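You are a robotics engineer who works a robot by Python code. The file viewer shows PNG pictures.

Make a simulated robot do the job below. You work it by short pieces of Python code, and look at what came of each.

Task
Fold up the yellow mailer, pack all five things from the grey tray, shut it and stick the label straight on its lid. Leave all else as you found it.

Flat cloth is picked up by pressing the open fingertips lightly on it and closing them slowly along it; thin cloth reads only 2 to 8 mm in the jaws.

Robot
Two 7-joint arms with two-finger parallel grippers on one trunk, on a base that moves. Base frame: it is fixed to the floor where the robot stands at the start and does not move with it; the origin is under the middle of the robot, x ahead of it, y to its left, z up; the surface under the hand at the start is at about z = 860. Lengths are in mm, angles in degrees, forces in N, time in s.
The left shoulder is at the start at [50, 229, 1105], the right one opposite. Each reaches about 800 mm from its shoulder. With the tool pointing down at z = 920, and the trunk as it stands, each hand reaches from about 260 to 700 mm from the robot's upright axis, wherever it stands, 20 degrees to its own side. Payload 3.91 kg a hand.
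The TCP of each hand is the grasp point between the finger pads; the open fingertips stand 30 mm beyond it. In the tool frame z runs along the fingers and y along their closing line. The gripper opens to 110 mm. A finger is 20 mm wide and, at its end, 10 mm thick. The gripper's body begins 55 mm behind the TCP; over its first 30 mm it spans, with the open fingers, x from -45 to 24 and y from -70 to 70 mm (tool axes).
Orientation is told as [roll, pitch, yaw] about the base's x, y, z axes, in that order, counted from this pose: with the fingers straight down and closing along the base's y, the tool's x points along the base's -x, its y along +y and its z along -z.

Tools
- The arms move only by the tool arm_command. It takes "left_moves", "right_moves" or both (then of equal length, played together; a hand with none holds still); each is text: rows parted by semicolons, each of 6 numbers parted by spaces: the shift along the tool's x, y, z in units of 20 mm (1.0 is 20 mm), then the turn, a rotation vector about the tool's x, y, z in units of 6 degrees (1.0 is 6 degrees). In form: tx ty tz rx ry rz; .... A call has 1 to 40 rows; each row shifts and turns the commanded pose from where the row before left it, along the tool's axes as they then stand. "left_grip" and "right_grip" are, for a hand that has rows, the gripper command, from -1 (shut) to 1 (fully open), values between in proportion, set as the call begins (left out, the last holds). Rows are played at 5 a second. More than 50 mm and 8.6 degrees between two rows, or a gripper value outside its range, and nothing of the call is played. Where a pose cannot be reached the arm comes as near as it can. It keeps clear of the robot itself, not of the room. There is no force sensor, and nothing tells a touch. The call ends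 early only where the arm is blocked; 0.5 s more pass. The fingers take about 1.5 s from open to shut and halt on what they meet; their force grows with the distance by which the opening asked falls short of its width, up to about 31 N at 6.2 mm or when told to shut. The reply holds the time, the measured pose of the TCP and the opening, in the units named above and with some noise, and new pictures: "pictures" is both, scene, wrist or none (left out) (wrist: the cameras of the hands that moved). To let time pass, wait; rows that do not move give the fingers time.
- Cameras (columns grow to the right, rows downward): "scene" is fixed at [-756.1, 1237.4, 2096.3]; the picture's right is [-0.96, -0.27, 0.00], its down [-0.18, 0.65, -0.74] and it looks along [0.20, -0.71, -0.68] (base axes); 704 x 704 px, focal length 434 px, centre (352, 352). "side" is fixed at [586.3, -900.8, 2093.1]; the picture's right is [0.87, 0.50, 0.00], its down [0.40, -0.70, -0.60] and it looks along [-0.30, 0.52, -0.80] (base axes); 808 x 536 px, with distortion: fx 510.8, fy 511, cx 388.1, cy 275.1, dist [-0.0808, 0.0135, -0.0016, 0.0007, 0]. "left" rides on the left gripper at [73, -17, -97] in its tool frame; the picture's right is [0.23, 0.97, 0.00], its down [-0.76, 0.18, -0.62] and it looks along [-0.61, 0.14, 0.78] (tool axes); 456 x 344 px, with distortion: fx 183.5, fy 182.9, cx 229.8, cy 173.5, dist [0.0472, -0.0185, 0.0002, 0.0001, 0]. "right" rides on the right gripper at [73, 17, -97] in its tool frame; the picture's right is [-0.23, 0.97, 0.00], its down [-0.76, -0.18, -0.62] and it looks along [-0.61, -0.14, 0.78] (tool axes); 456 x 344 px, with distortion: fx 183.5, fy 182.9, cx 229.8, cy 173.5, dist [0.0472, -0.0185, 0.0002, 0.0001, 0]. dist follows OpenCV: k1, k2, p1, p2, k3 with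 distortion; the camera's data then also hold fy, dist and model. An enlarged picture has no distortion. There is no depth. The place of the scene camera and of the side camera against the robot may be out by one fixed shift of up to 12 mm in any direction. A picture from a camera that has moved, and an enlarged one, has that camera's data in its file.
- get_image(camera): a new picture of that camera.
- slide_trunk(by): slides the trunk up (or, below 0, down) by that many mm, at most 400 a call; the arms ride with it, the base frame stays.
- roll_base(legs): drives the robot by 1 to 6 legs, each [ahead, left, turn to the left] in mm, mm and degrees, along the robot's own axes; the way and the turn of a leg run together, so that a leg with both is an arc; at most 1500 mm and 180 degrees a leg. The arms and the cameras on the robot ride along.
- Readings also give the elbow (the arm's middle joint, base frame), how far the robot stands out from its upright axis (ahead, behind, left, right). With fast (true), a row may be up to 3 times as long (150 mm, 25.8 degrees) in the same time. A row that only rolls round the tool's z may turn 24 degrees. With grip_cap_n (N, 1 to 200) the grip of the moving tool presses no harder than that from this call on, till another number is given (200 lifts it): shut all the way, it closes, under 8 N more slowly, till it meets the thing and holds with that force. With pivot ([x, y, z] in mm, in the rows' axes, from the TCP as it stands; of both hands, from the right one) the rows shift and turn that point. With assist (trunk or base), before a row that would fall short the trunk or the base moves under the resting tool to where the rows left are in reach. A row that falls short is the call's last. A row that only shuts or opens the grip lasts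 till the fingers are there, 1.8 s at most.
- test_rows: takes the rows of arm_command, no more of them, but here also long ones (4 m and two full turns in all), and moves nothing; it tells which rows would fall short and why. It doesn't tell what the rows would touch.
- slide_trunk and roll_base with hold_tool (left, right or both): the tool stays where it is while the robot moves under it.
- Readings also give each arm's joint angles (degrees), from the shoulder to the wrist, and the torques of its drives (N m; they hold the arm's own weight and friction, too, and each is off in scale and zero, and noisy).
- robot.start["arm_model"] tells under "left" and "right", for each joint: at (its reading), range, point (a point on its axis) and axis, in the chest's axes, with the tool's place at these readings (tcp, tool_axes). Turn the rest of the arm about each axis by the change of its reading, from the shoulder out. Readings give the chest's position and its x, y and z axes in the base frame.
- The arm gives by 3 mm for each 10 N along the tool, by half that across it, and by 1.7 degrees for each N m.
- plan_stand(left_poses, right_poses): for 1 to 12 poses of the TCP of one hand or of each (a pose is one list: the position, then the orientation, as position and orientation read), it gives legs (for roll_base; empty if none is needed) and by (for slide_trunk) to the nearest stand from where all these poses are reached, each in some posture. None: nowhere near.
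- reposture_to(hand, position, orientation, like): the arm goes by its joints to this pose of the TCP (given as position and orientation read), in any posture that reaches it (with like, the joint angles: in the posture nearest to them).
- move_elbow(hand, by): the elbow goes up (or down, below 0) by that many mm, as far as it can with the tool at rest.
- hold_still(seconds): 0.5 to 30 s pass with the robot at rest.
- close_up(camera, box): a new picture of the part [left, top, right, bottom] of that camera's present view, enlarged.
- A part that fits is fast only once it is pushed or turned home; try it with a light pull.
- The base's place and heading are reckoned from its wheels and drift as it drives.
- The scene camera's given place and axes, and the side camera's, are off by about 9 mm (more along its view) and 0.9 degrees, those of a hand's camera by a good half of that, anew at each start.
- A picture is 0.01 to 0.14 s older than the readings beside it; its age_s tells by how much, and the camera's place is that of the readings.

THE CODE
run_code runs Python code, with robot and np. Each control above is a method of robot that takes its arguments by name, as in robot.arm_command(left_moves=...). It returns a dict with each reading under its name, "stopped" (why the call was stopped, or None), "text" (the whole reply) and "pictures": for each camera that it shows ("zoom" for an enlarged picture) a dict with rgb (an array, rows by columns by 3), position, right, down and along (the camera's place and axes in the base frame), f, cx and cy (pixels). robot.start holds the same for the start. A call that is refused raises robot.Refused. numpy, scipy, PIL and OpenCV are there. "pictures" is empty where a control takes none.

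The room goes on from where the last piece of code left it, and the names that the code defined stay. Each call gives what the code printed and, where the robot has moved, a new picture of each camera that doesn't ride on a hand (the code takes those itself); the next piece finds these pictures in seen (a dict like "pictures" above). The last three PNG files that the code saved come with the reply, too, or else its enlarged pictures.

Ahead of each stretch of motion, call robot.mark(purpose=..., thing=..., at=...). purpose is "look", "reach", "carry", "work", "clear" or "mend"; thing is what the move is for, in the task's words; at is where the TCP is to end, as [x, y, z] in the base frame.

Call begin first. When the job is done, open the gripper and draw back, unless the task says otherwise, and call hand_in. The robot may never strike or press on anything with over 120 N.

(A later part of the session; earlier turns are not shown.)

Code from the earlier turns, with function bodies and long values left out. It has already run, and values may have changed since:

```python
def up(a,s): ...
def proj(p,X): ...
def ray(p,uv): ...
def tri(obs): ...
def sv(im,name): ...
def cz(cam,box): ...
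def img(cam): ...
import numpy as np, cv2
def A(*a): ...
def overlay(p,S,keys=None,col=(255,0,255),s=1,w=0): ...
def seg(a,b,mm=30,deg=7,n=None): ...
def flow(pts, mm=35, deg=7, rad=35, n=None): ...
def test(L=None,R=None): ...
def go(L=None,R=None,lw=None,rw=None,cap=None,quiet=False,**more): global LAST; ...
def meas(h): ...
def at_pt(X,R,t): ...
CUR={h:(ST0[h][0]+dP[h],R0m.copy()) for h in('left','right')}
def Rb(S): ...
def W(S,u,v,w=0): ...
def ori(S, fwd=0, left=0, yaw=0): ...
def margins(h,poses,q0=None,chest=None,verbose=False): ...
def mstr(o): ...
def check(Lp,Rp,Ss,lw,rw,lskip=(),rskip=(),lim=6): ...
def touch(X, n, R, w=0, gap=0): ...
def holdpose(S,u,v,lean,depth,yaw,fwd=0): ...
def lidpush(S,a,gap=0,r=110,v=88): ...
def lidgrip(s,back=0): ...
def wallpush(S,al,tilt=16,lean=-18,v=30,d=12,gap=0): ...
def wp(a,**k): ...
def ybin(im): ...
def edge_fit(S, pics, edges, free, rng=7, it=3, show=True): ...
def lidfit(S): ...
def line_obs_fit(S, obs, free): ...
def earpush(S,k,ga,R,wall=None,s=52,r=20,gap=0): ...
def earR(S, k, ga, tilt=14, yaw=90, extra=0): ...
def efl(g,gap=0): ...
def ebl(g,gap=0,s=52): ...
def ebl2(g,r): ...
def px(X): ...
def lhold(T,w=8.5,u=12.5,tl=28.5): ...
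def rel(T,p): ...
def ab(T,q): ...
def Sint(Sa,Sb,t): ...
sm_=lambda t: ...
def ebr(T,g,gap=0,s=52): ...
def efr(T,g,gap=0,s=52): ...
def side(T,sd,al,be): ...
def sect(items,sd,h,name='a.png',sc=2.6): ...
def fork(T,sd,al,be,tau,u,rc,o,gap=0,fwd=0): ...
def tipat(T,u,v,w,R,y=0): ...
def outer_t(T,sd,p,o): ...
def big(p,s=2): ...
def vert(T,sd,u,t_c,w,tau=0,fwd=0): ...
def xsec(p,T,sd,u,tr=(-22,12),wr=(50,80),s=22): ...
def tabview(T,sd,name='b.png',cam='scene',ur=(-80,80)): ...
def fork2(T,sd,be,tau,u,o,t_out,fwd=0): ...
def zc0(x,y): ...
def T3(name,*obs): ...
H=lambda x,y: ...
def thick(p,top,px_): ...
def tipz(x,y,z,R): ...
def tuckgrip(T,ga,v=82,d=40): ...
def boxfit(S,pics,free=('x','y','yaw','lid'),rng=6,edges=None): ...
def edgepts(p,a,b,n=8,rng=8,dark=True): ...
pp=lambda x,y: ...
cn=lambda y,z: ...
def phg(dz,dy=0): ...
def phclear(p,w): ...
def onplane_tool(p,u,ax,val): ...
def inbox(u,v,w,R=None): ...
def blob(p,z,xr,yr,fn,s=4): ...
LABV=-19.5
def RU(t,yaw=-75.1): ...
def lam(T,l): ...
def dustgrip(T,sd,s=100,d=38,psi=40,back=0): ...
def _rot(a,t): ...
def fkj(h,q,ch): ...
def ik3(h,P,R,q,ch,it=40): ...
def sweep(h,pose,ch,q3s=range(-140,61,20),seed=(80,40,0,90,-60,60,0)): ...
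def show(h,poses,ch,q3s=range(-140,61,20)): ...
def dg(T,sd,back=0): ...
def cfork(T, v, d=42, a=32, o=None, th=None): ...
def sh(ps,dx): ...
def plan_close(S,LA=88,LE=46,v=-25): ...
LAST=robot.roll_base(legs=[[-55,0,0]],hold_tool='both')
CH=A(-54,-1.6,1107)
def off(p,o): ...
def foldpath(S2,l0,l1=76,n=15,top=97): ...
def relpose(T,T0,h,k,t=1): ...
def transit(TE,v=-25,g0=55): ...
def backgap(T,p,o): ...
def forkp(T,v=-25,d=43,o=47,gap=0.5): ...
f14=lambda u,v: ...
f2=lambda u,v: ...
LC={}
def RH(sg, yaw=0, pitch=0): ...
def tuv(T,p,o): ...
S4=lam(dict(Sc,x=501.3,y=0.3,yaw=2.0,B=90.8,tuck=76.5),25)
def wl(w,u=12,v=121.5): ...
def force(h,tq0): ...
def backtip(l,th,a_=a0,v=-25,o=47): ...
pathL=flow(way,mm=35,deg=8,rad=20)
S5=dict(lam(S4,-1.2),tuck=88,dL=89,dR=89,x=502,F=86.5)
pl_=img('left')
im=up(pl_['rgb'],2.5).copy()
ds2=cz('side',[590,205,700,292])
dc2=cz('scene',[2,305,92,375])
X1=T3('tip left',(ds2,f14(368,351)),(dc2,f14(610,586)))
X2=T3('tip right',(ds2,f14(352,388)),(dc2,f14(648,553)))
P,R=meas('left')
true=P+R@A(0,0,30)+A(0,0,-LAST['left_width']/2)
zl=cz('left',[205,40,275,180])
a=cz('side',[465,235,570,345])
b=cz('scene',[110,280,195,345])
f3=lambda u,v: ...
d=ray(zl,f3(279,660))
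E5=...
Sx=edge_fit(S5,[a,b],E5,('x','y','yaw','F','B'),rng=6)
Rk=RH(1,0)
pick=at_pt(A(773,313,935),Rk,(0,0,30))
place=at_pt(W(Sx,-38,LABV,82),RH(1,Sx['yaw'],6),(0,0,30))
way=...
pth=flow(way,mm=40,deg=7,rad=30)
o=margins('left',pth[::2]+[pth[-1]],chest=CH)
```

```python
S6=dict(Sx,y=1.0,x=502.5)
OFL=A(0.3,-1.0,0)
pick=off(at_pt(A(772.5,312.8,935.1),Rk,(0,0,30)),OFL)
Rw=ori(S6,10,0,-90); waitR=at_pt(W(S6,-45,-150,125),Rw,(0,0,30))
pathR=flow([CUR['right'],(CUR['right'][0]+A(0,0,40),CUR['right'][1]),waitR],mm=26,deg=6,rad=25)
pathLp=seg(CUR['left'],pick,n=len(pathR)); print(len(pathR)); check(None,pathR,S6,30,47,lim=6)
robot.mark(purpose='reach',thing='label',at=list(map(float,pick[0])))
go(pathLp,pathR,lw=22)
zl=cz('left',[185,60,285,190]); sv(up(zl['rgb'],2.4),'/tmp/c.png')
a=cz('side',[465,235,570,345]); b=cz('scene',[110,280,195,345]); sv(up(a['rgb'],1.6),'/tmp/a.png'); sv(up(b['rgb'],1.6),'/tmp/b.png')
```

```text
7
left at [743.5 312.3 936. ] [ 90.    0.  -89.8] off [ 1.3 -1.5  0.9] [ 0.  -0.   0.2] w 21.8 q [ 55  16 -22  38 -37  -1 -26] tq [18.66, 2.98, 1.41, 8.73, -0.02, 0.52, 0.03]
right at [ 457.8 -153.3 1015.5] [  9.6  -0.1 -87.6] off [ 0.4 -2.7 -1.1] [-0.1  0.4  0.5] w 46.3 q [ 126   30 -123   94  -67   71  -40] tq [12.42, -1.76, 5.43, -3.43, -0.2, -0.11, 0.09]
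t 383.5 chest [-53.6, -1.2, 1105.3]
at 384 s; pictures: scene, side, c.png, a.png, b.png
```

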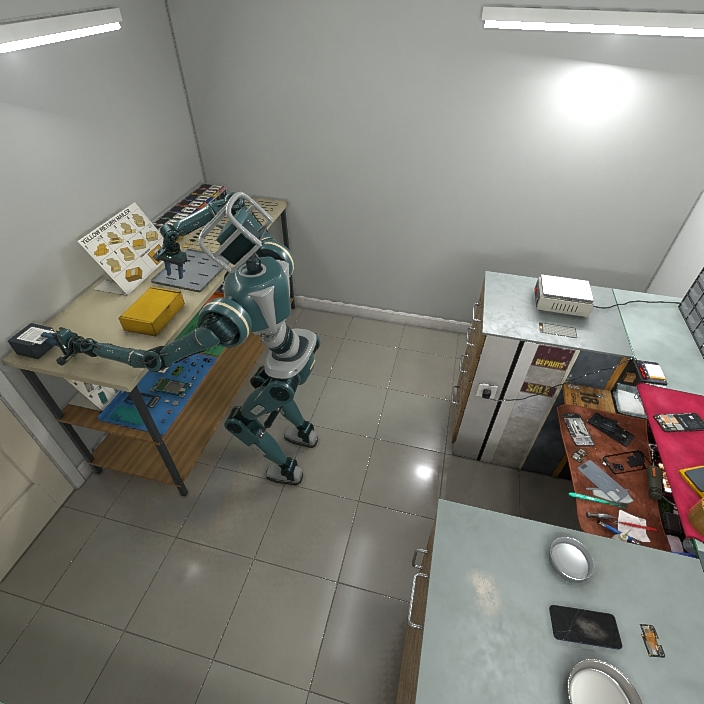

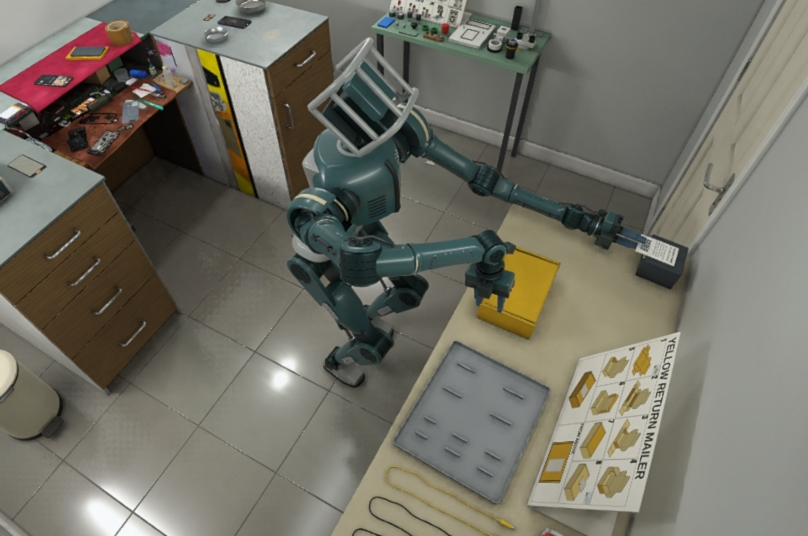

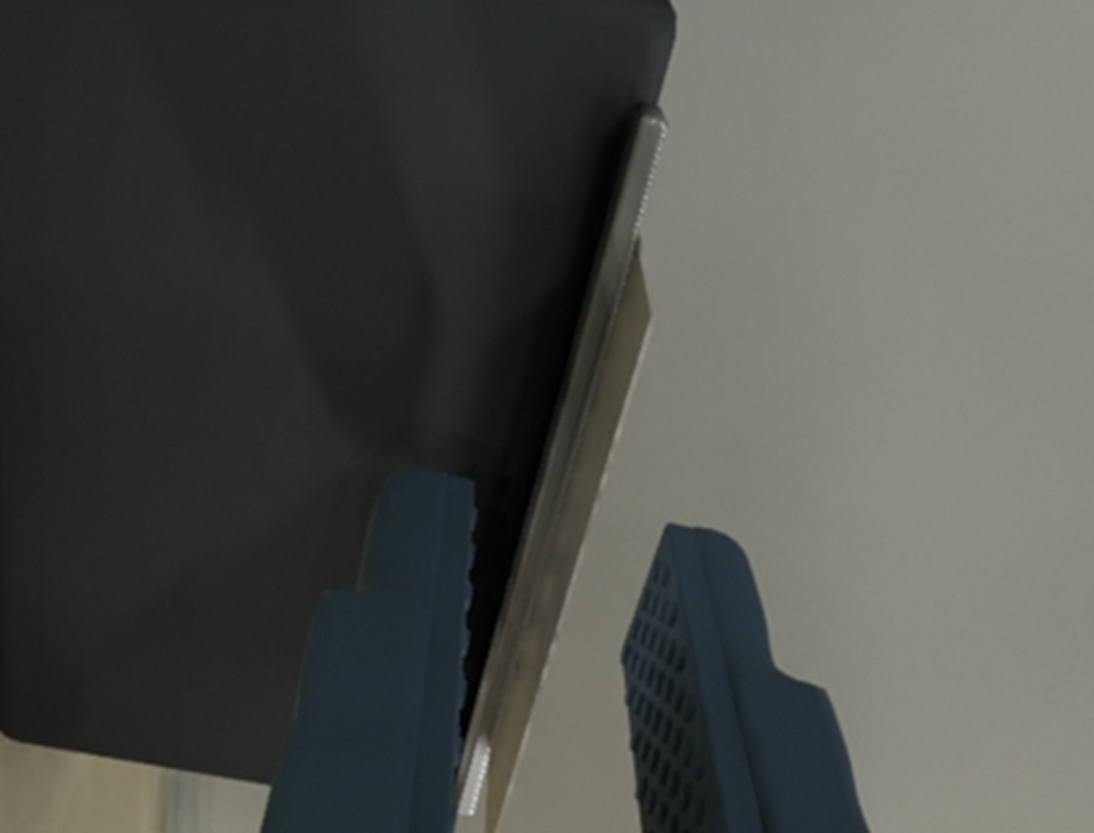

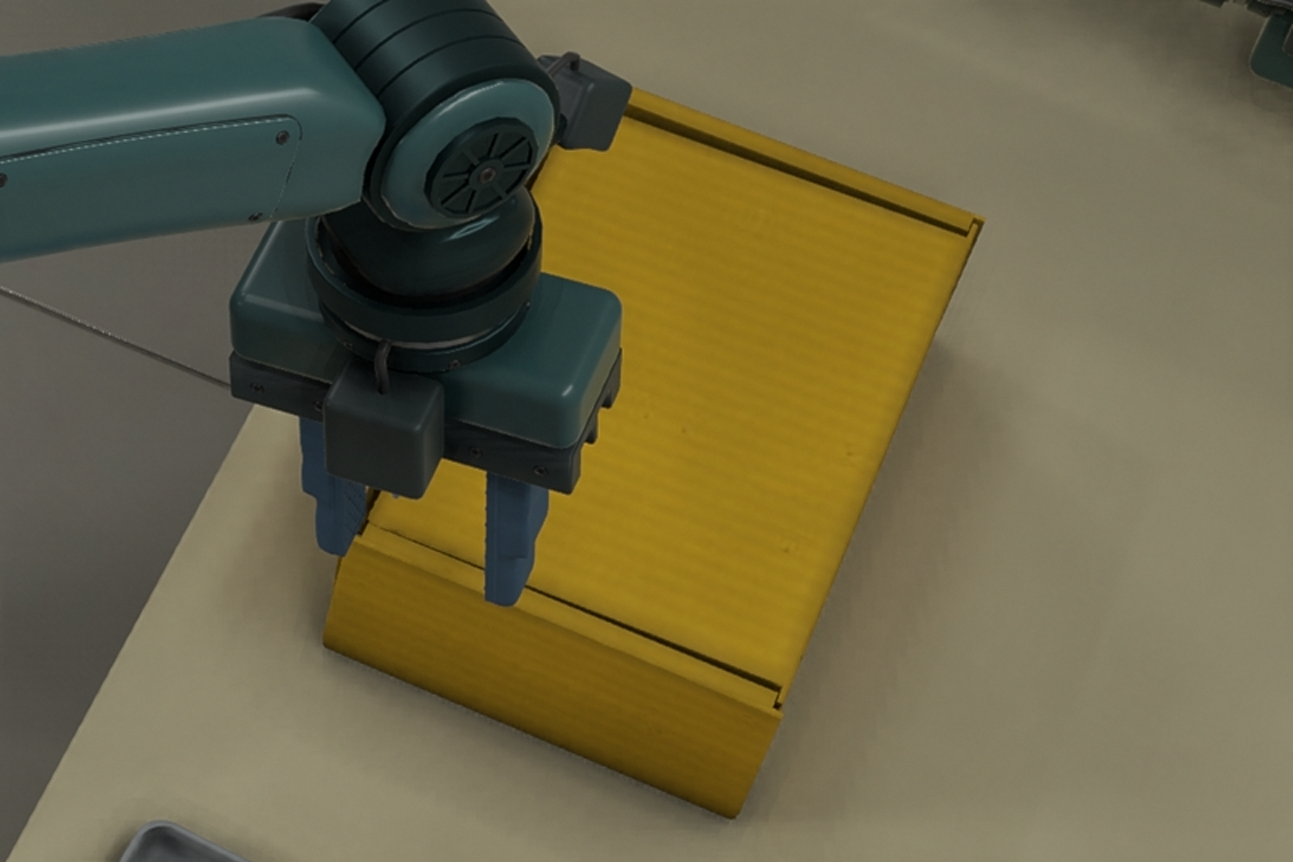

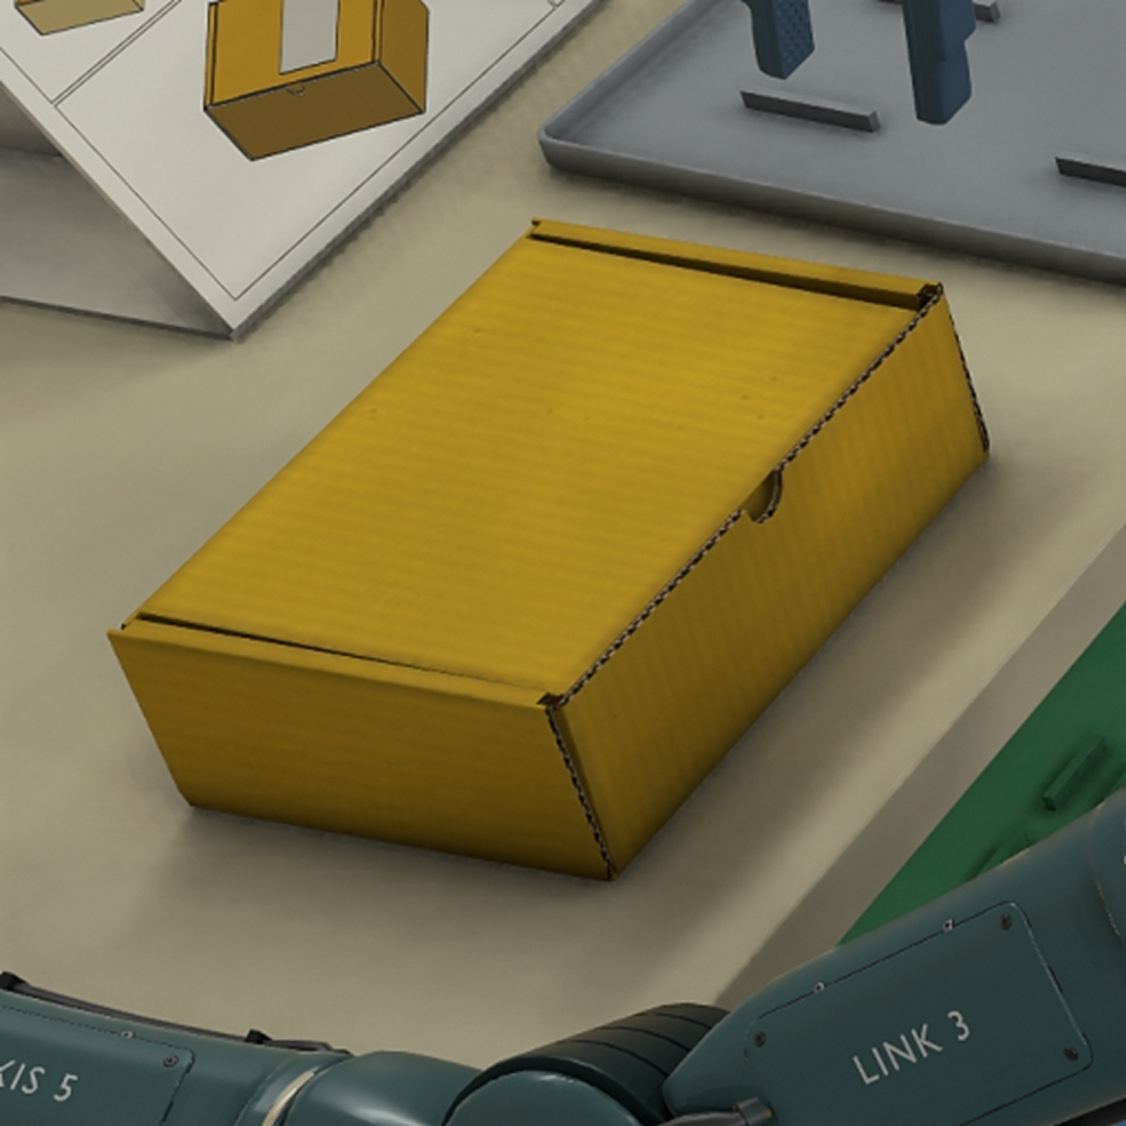

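```python
go(L=[CUR['left']],lw=0,cap=20)
pinch0=meas('left')
d0=cz('side',[590,205,700,292])
P,R=CUR['left']
robot.mark(purpose='carry',thing='label',at=list(map(float,place[0])))
go(L=[(P+A(-2,0,2),R),(P+A(-6,0,5),R),(P+A(-12,0,10),R)])
ds2=cz('side',[590,205,700,292]); dc2=cz('scene',[2,305,92,375]); sv(up(ds2['rgb'],1.4),'/tmp/a.png'); sv(up(dc2['rgb'],1.4),'/tmp/b.png')
zl=cz('left',[165,40,305,200]); sv(up(zl['rgb'],2.4),'/tmp/c.png')
```

```text
left at [742.2 313.7 935.6] [ 90.1   0.  -89.8] off [-0.  -0.1  0.5] [ 0.  -0.1  0.2] w 0.1 q [ 55  16 -22  38 -37  -1 -26] tq [18.53, 1.78, 1.7, 7.29, -0.12, 0.62, -0.02]
right at [ 457.8 -153.4 1015.6] [  9.6  -0.2 -87.6] off [ 0.4 -2.8 -1. ] [-0.2  0.4  0.5] w 46.3 q [ 126   30 -123   94  -67   71  -40] tq [12.17, -1.15, 5.44, -3.41, -0.14, -0.1, 0.01]
t 384.7 chest [-53.6, -1.3, 1105.3]
left at [731.1 313.6 942.2] [ 90.    0.1 -89.8] off [ 0.9 -0.2 -2.9] [0.1 0.  0.2] w 0.1 q [ 54  21 -31  47 -30  -7 -23] tq [19.17, 2.93, 2.64, 7.14, -0.15, 0.65, 0.0]
right at [ 457.8 -153.4 1015.5] [  9.6  -0.2 -87.6] off [ 0.4 -2.8 -1.1] [-0.2  0.4  0.5] w 46.3 q [ 126   30 -123   94  -67   71  -40] tq [12.44, -1.29, 5.26, -3.38, -0.13, -0.11, 0.03]
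t 385.6 chest [-53.5, -1.3, 1105.2]
at 386 s; pictures: scene, side, a.png, b.png, c.png
```

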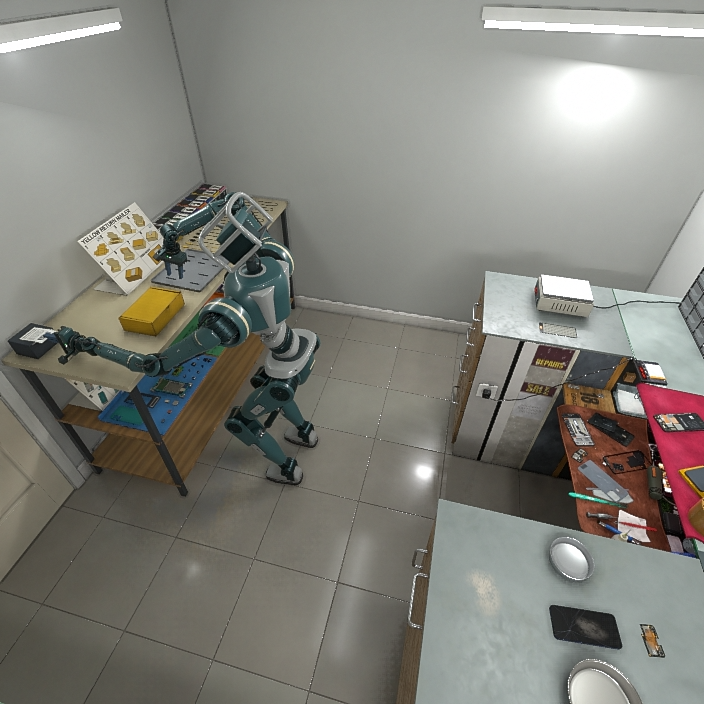

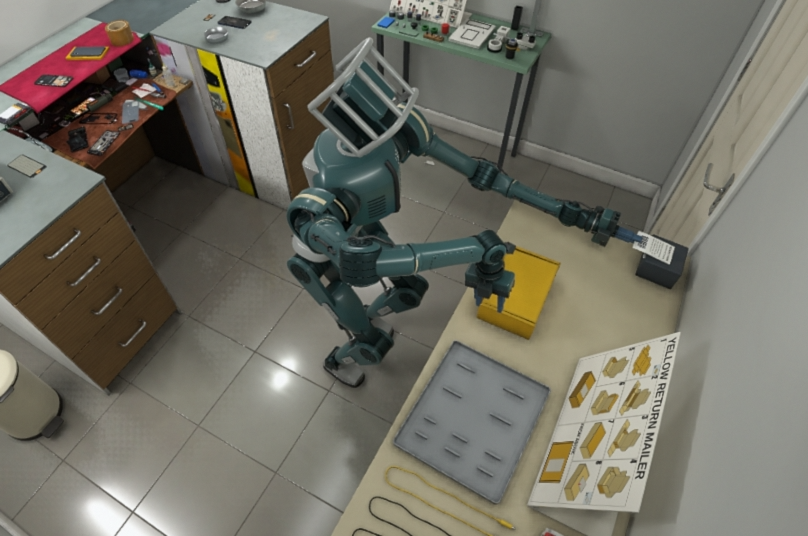

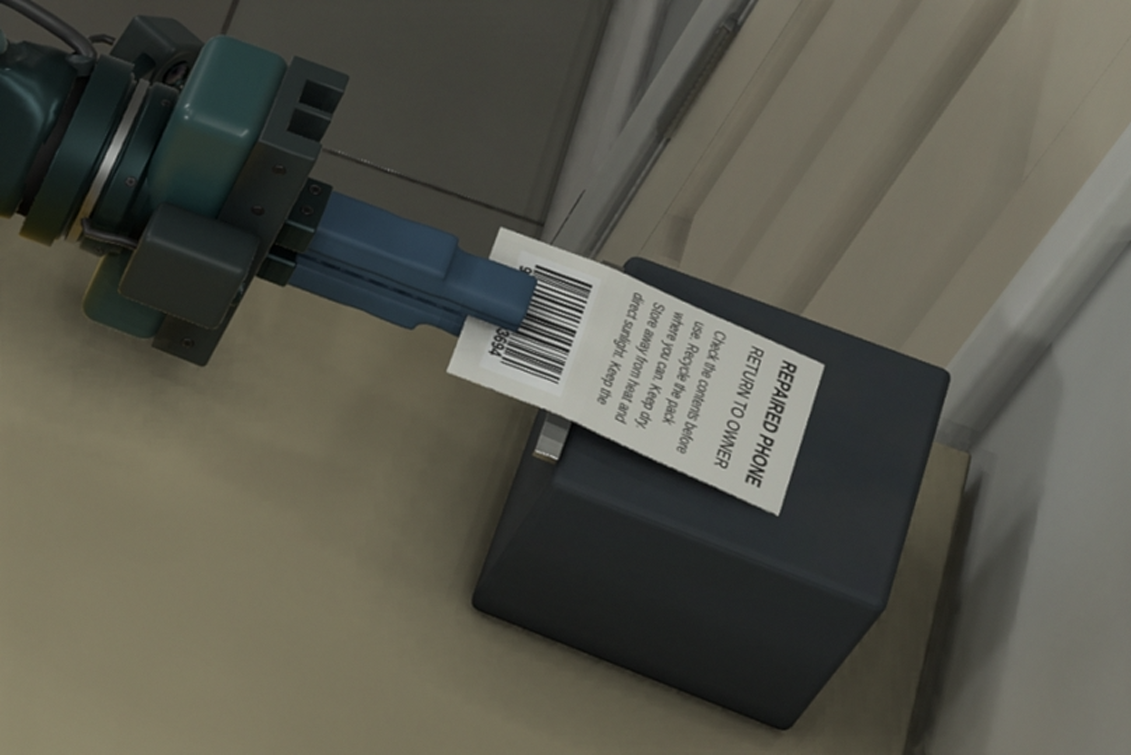

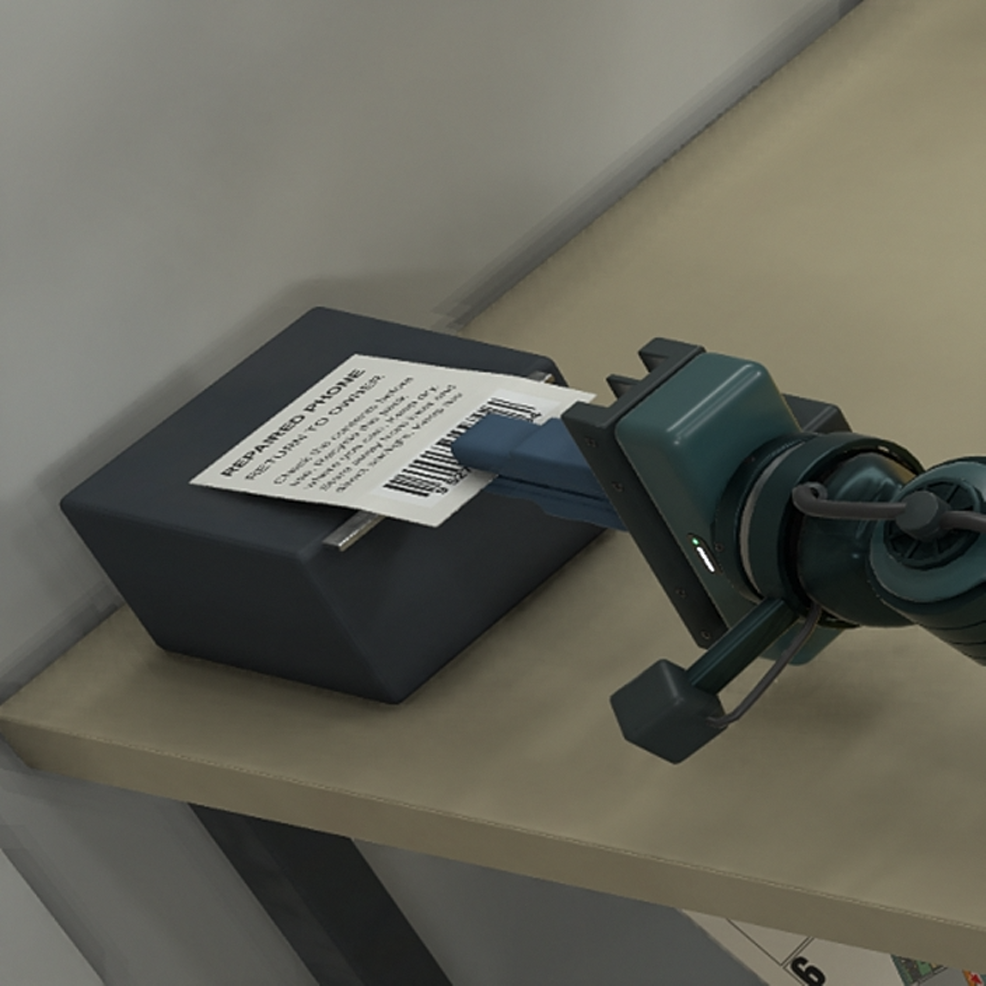

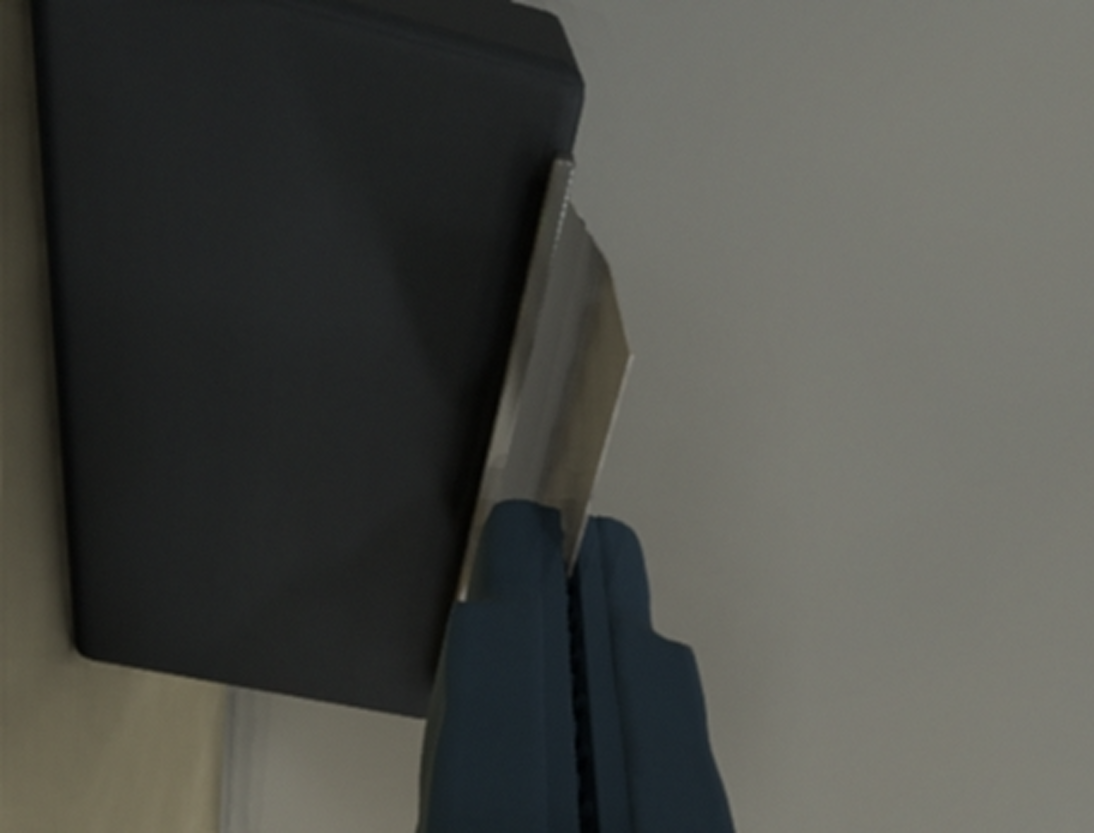

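```python
P,R=CUR['left']
pth=flow([CUR['left'],(A(690,312,975),R),(A(600,295,998),R),(A(545,235,1005),R)],mm=24,deg=7,rad=40)
go(L=pth)
ds2=cz('side',[540,195,650,285]); dc2=cz('scene',[45,290,135,360]); sv(up(ds2['rgb'],1.4),'/tmp/a.png'); sv(up(dc2['rgb'],1.4),'/tmp/b.png')
pl_=img('left'); sv(up(pl_['rgb'],2.5),'/tmp/c.png'); print(LAST['left_elbow'])
```

```text
left at [ 545.4  233.7 1002.3] [ 89.9   0.1 -89.8] off [ 0.4 -1.3 -2.7] [0.1 0.1 0.2] w 0.5 q [ 35  43 -40 112 -17 -49 -23] tq [13.26, 3.88, 4.34, 5.3, -1.02, 0.7, 0.08]
right at [ 457.9 -153.3 1015.5] [  9.6  -0.2 -87.6] off [ 0.5 -2.7 -1.1] [-0.2  0.4  0.5] w 46.3 q [ 126   30 -123   94  -67   71  -40] tq [12.56, -1.3, 5.4, -3.41, -0.13, -0.15, 0.03]
t 388.1 chest [-53.5, -1.2, 1105.3]
[144.7, 430.0, 925.7]
at 388 s; pictures: scene, side, a.png, b.png, c.png
```

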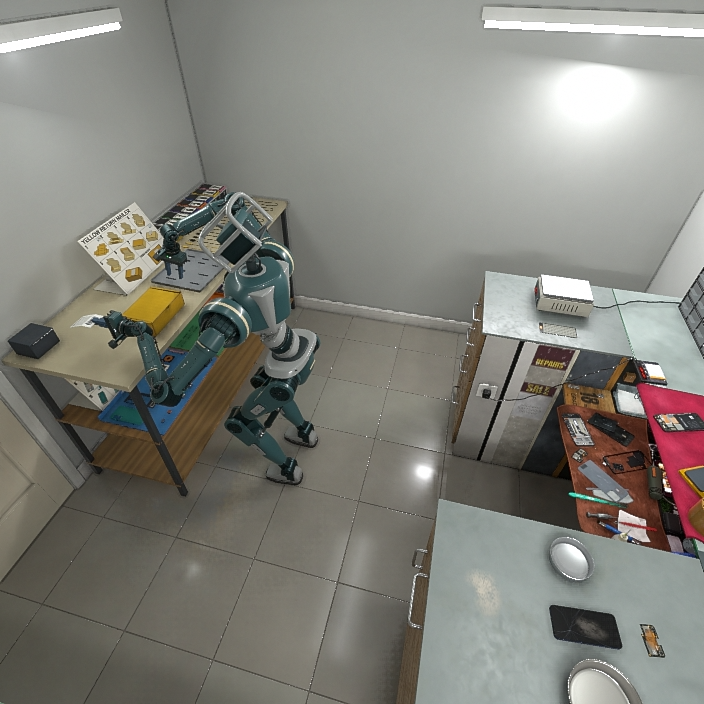

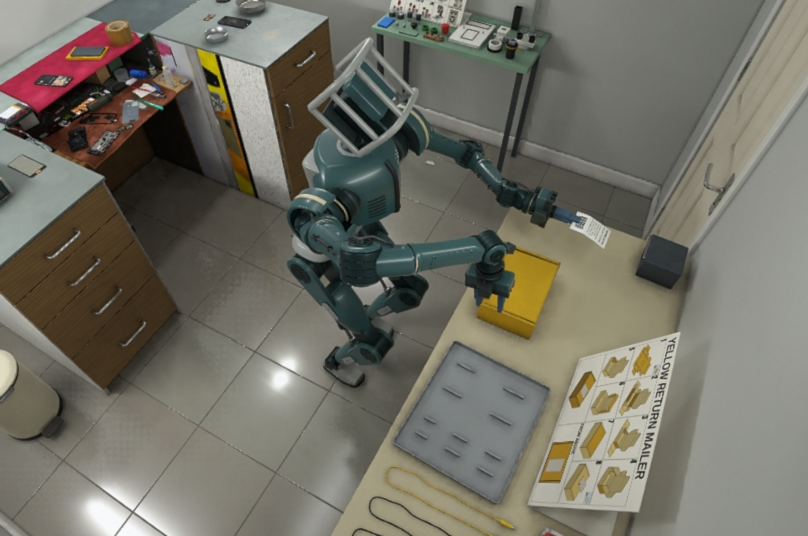

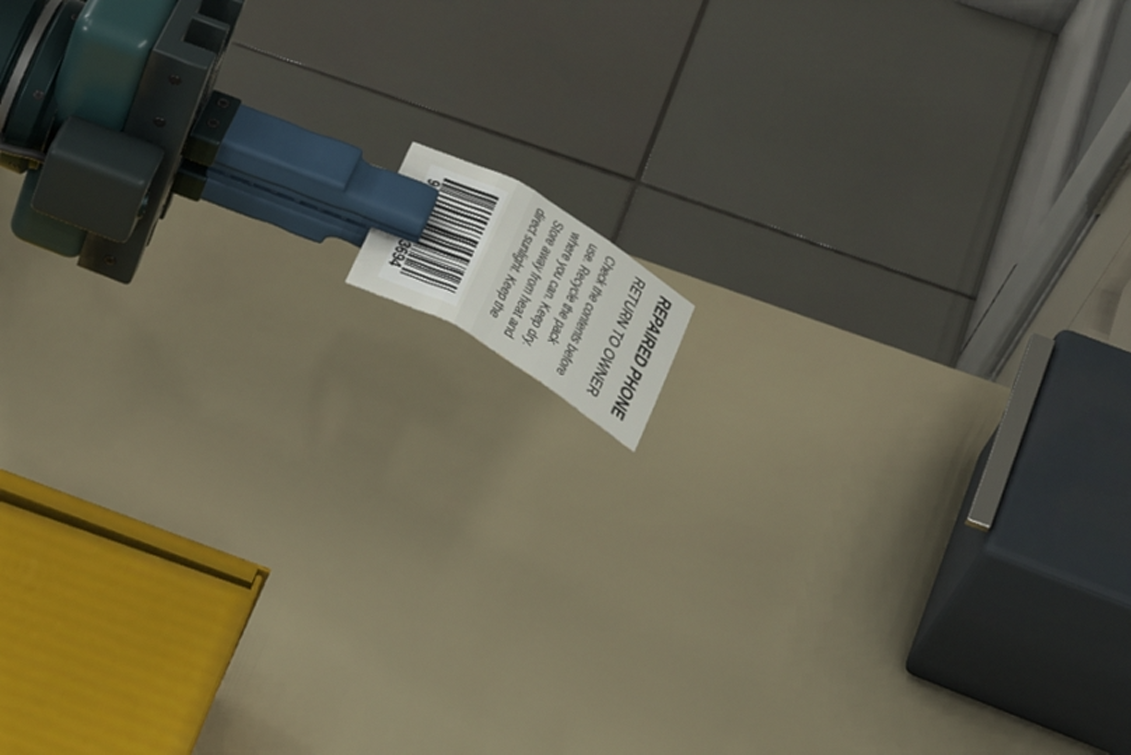

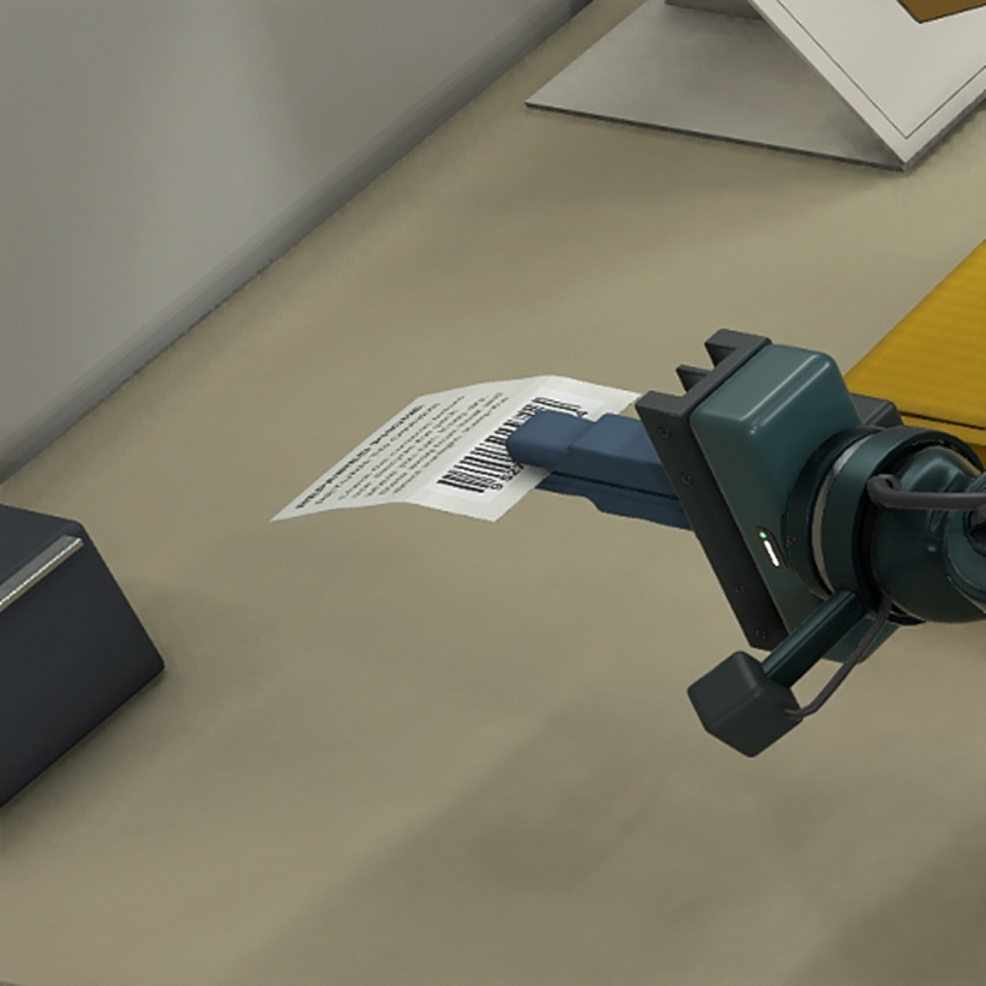

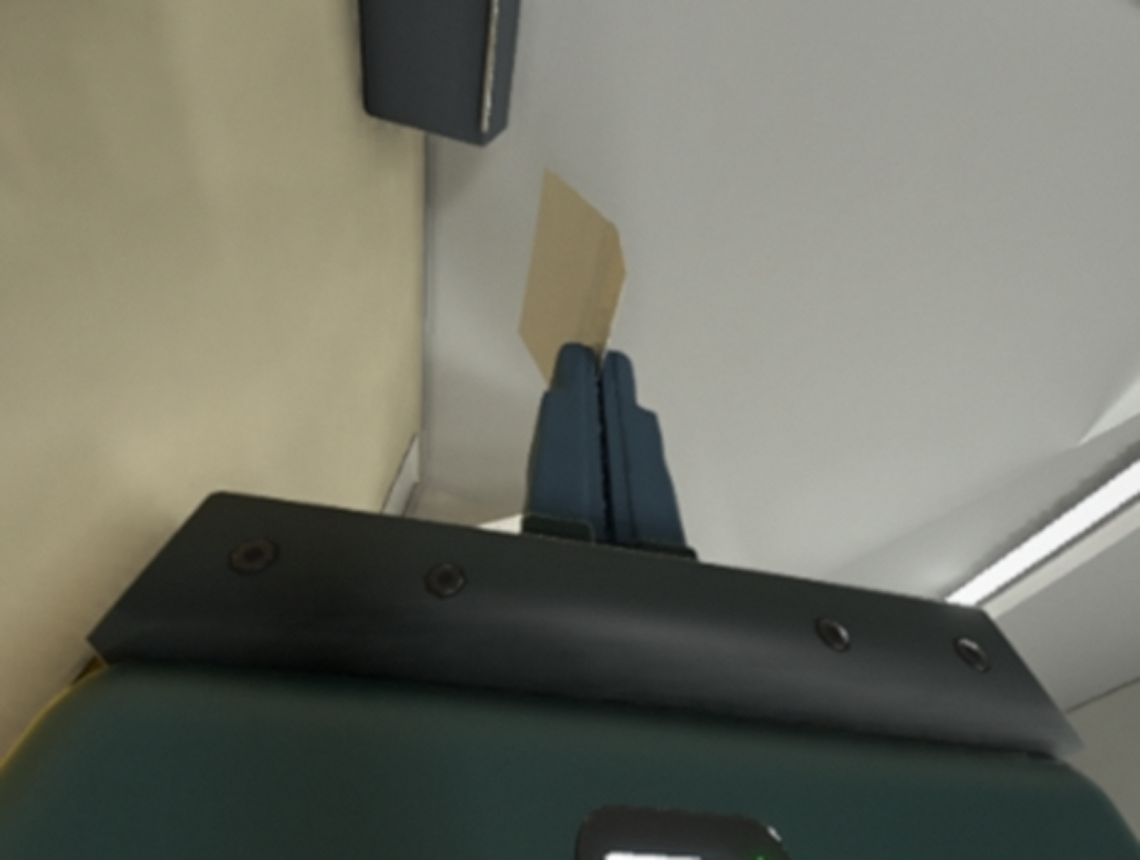

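```python
f25=lambda u,v:(u/2.5,v/2.5)
C={}
C['nl']=T3('nl',(ds2,f14(412,142)),(dc2,f14(495,521)),(pl_,f25(626,272)))
C['nr']=T3('nr',(ds2,f14(346,282)),(dc2,f14(641,394)))
C['fl']=T3('fl',(ds2,f14(694,307)),(dc2,f14(271,521)),(pl_,f25(546,169)))
C['fr']=T3('fr',(ds2,f14(634,451)),(dc2,f14(417,397)),(pl_,f25(519,331)))
C['nl2']=T3('nl 2v',(ds2,f14(412,142)),(dc2,f14(495,521)))
C['fl2']=T3('fl 2v',(ds2,f14(694,307)),(dc2,f14(271,521)))
C['fr2']=T3('fr 2v',(ds2,f14(634,451)),(dc2,f14(417,397)))
C['hl']=T3('hinge l',(ds2,f14(519,181)),(dc2,f14(406,501)))
C['hr']=T3('hinge r',(ds2,f14(456,323)),(dc2,f14(553,375)))
P,R=meas('left'); tip=P+R[:,2]*30
for k,v in C.items(): print(k,((v-tip)@R).round(1))
```

```text
nl [ 558.1  271.6 1001.5] [0.3 0.1 0.3]
nr [ 558.4  196.2 1000.9] [0.1 0.1]
fl [666.6 270.7 976. ] [0.4 1.  1. ]
fr [666.7 196.4 975.9] [0.6 0.6 0.9]
nl 2v [ 558.2  271.5 1001.2] [0.1 0.1]
fl 2v [666.8 271.1 975.1] [0.2 0.2]
fr 2v [666.9 196.6 975.1] [0.2 0.2]
hinge l [ 596.1  271.3 1001.3] [0.3 0.3]
hinge r [ 596.5  196.2 1001.1] [0.4 0.4]
nl [ 37.9  -0.9 -17.1]
nr [-37.5  -1.3 -17.1]
fl [ 36.5 -26.1  91.4]
fr [-37.7 -26.1  91.3]
nl2 [ 37.8  -1.1 -17. ]
fl2 [ 36.9 -27.   91.6]
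fr2 [-37.6 -26.9  91.4]
hl [37.5 -0.9 20.8]
hr [-37.7  -1.   20.9]
at 388 s; pictures: none, as the robot has not moved
```

```python
lidw=lambda u: 69.4+0.0213*u
YL=S6['yaw']+0.3
def labpose(ufar,h1,phi,v=LABV,span=None):
    # free end of the label at ufar on the lid; first hinge h1 above the lid; hand pitched down by phi
    sp=np.sqrt(76**2-h1**2)-0.5 if span is None else span
    u1=ufar-sp; R=RH(1,YL,phi)
    return at_pt(W(S6,u1,v-0.15,lidw(u1)+h1),R,(0,0,51))
UFAR=57
hov=labpose(UFAR,26.3+1.5+13,0,span=70.5)
pth=flow([CUR['left'],(A(470,130,1003),hov[1]),(hov[0]+A(0,12,16),hov[1]),hov],mm=26,deg=7,rad=45)
check(pth,None,S6,1,47,lim=8); test(L=pth)
robot.mark(purpose='carry',thing='label',at=list(map(float,labpose(UFAR,6,13)[0])))
go(L=pth)
a=cz('side',[465,235,570,345]); b=cz('scene',[110,270,195,345]); sv(up(a['rgb'],1.6),'/tmp/a.png'); sv(up(b['rgb'],1.6),'/tmp/b.png')
pl_=img('left'); sv(up(pl_['rgb'],2.5),'/tmp/c.png'); print(LAST['left_elbow'])
```

```text
4 [('l', [('body', 'oL', 7.5), ('body', 'sL', 6.4), ('body', 'iL', 7.9)], [])]
every row is in reach
left at [439.5 -22.3 973.1] [ 90.   -0.1 -87.8] off [ 0.8 -1.2  1.1] [-0.1 -0.  -0. ] w 0.5 q [ 33   4 -63 109 -49 -80 -27] tq [11.91, -3.29, 2.64, 7.1, -1.06, 0.7, -0.03]
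right at [ 457.8 -153.2 1015.3] [  9.6  -0.2 -87.6] off [ 0.4 -2.6 -1.3] [-0.2  0.4  0.5] w 46.3 q [ 126   30 -123   94  -67   71  -40] tq [12.5, -0.62, 5.51, -3.29, -0.13, -0.07, 0.01]
t 391.1 chest [-54.1, -0.0, 1107.4]
[174.8, 232.8, 850.7]
at 391 s; pictures: scene, side, a.png, b.png, c.png
```

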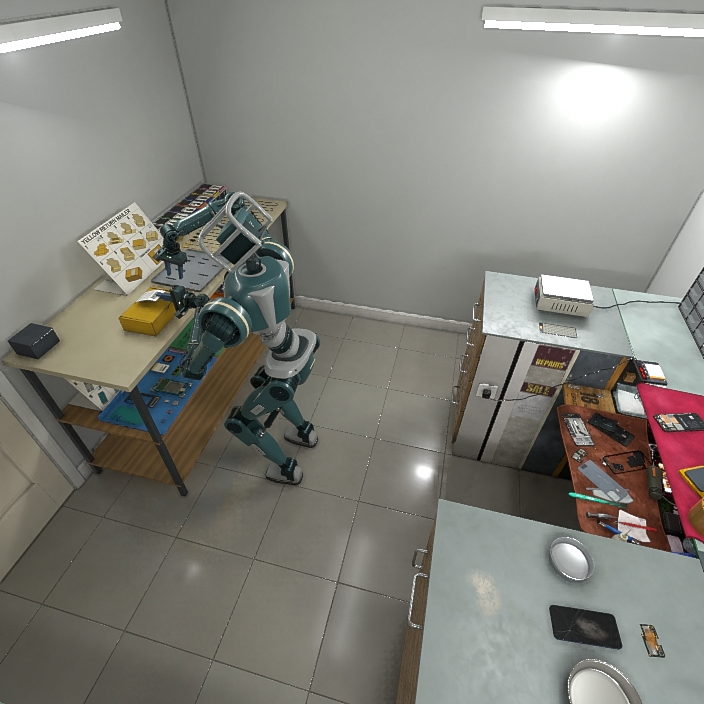

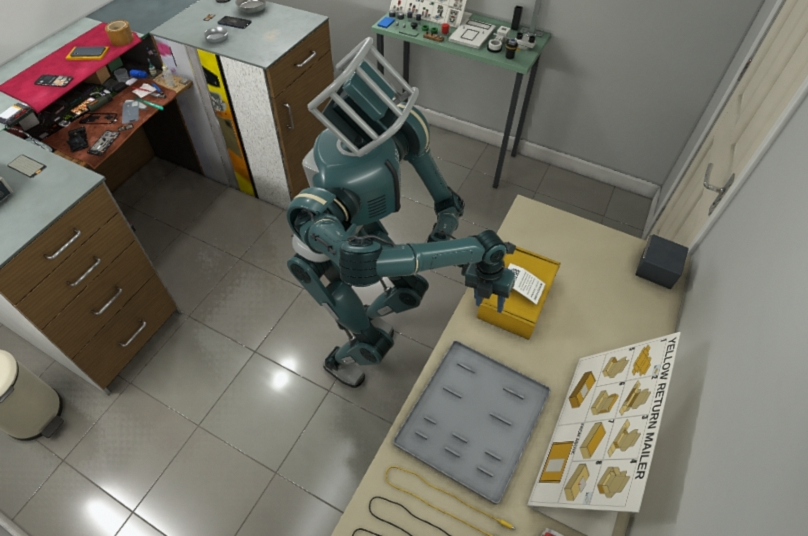

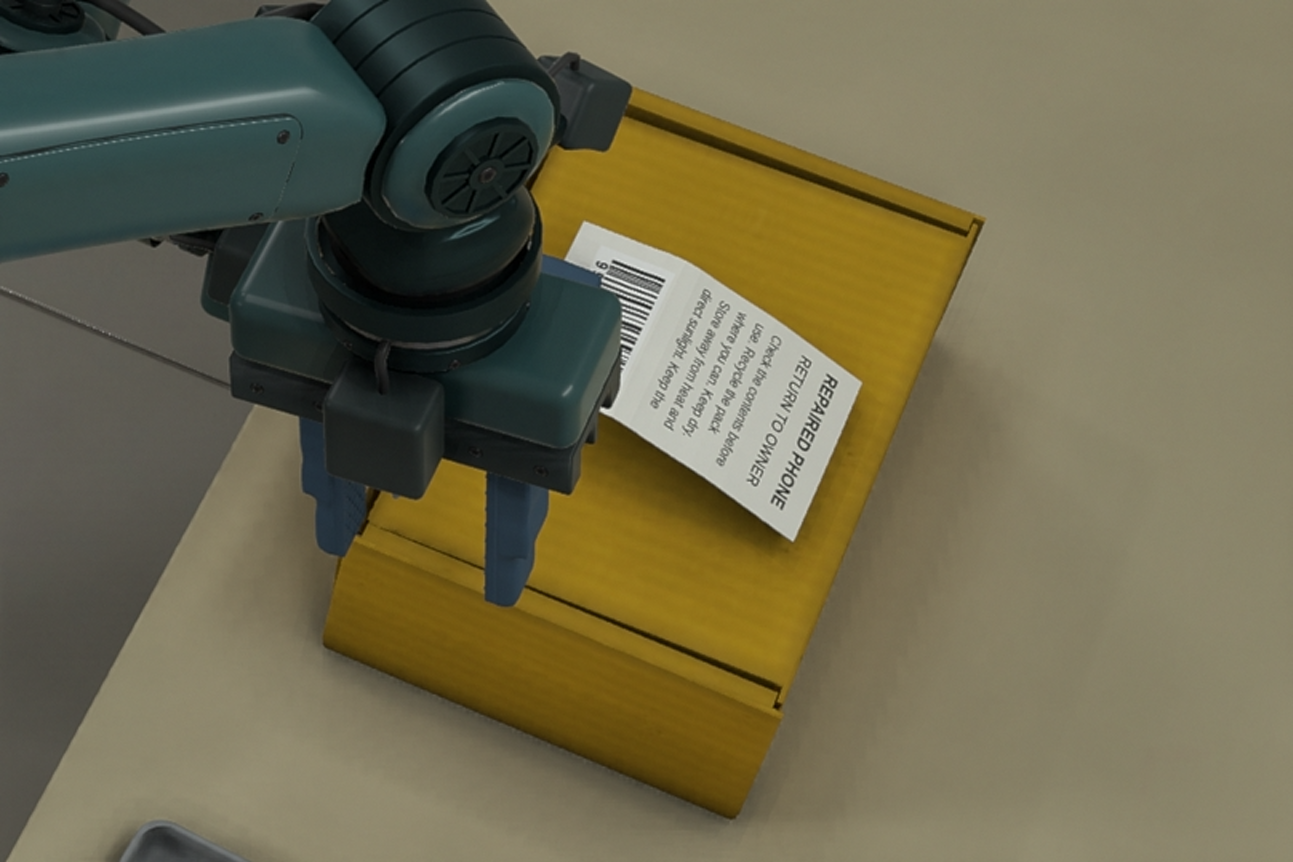

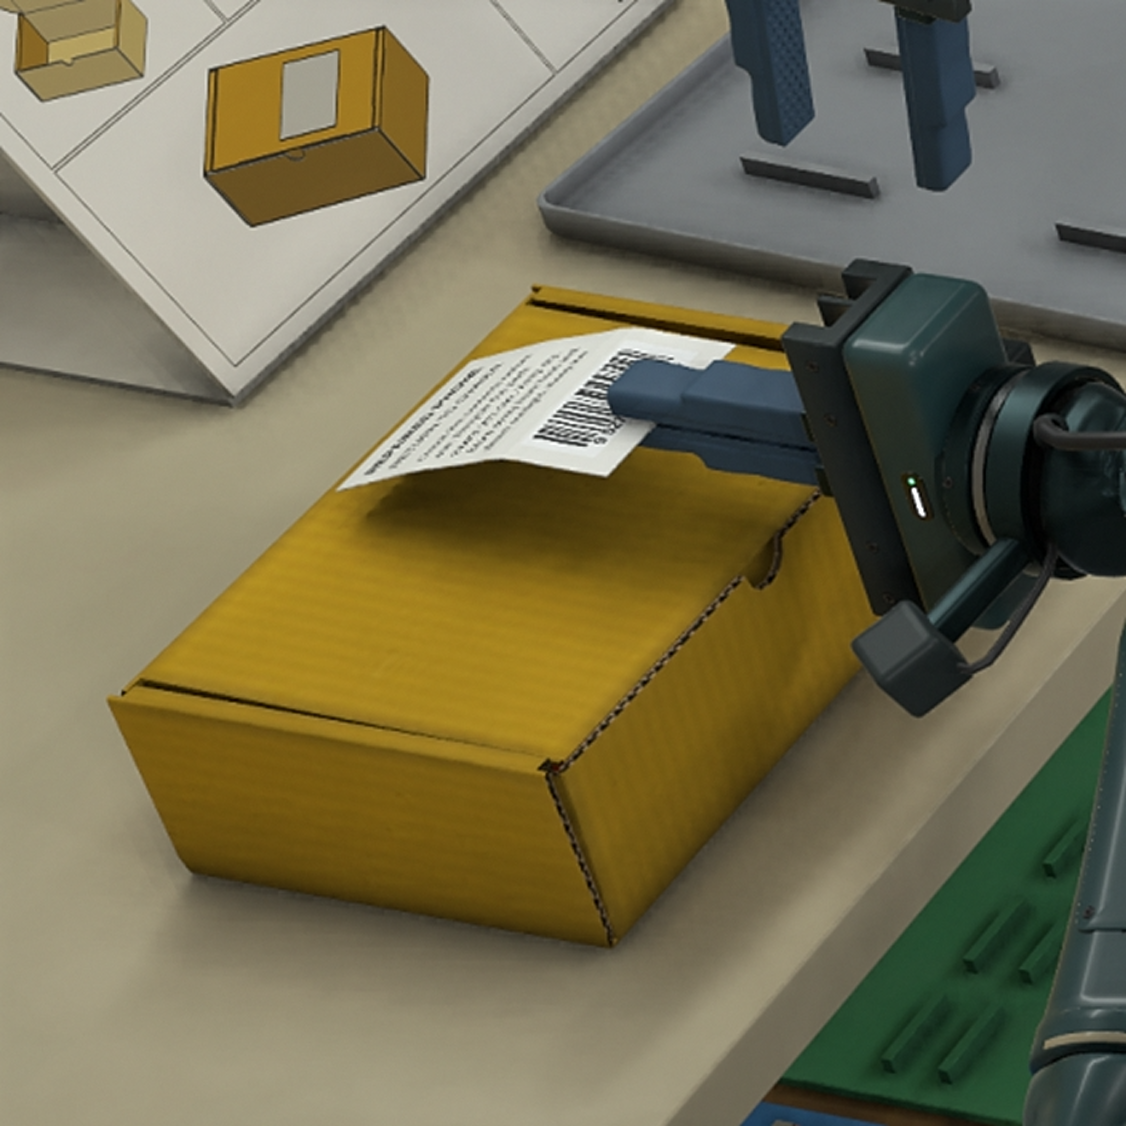

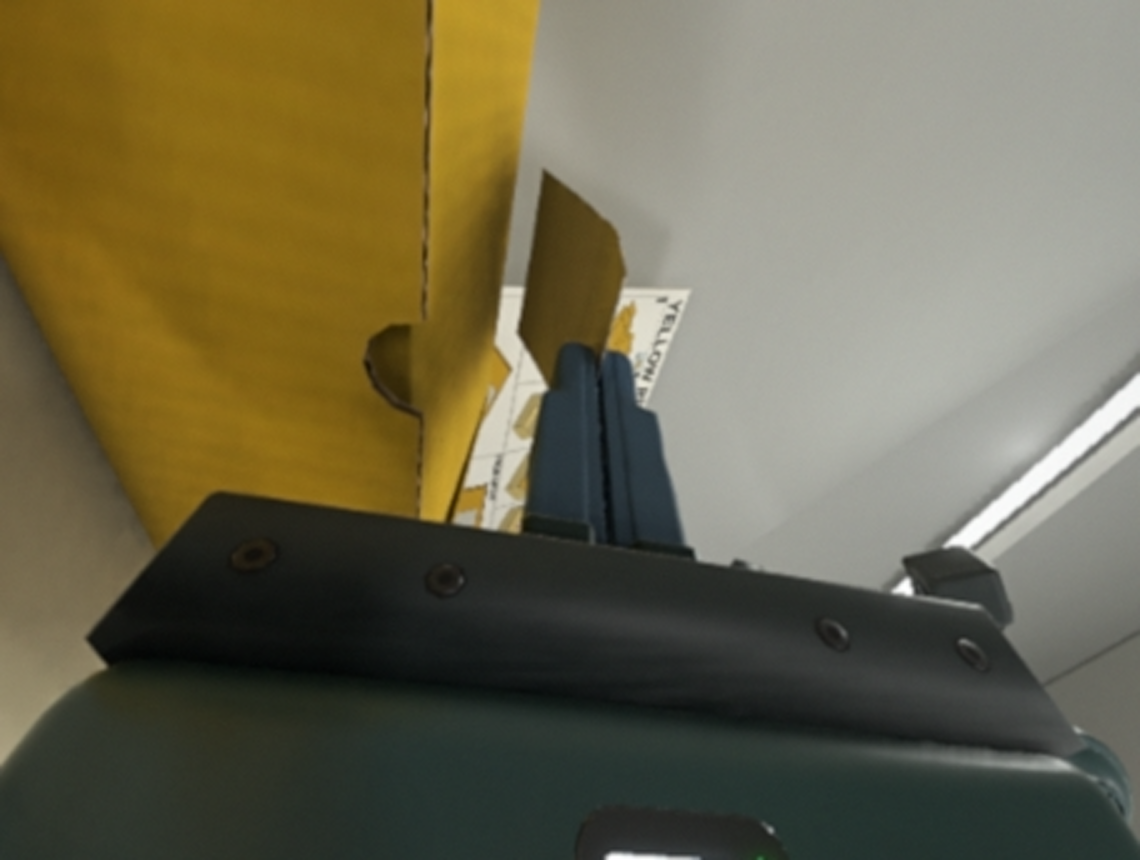

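```python
f16=lambda u,v:(u/1.6,v/1.6)
def inb(X,T=None):
    T=T or Sx; return ((X-W(T,0,0))@Rb(T))
Q={}
for k,s_,c_ in (('nl',(584,221),(607,477)),('fl',(862,383),(336,490)),('fr',(793,541),(474,362)),('box back left top',(984,218),(108,699)),('box back right top',(782,713),(533,287))):
    X,e=tri([(a,f16(*s_)),(b,f16(*c_))]); Q[k]=X; print(k,inb(X).round(1),np.round(e,1))
ang=lambda p,q: np.degrees(np.arctan2(*(q-p)[1::-1]))
print('left edge',ang(Q['nl'],Q['fl']).round(2),'far edge',(ang(Q['fr'],Q['fl'])-90).round(2),'box back',(ang(Q['box back right top'],Q['box back left top'])-90).round(2))
```

```text
nl [-48.9  17.5 108.6] [0.2 0.2]
fl [59.8 16.5 82.4] [0. 0.]
fr [ 58.7 -58.8  82.1] [0.5 0.5]
box back left top [ 76.8 118.8  70.4] [0.1 0.1]
box back right top [  77.5 -117.5   70.1] [0.1 0.1]
left edge 1.43 far edge 1.14 box back 2.12
at 391 s; pictures: none, as the robot has not moved
```

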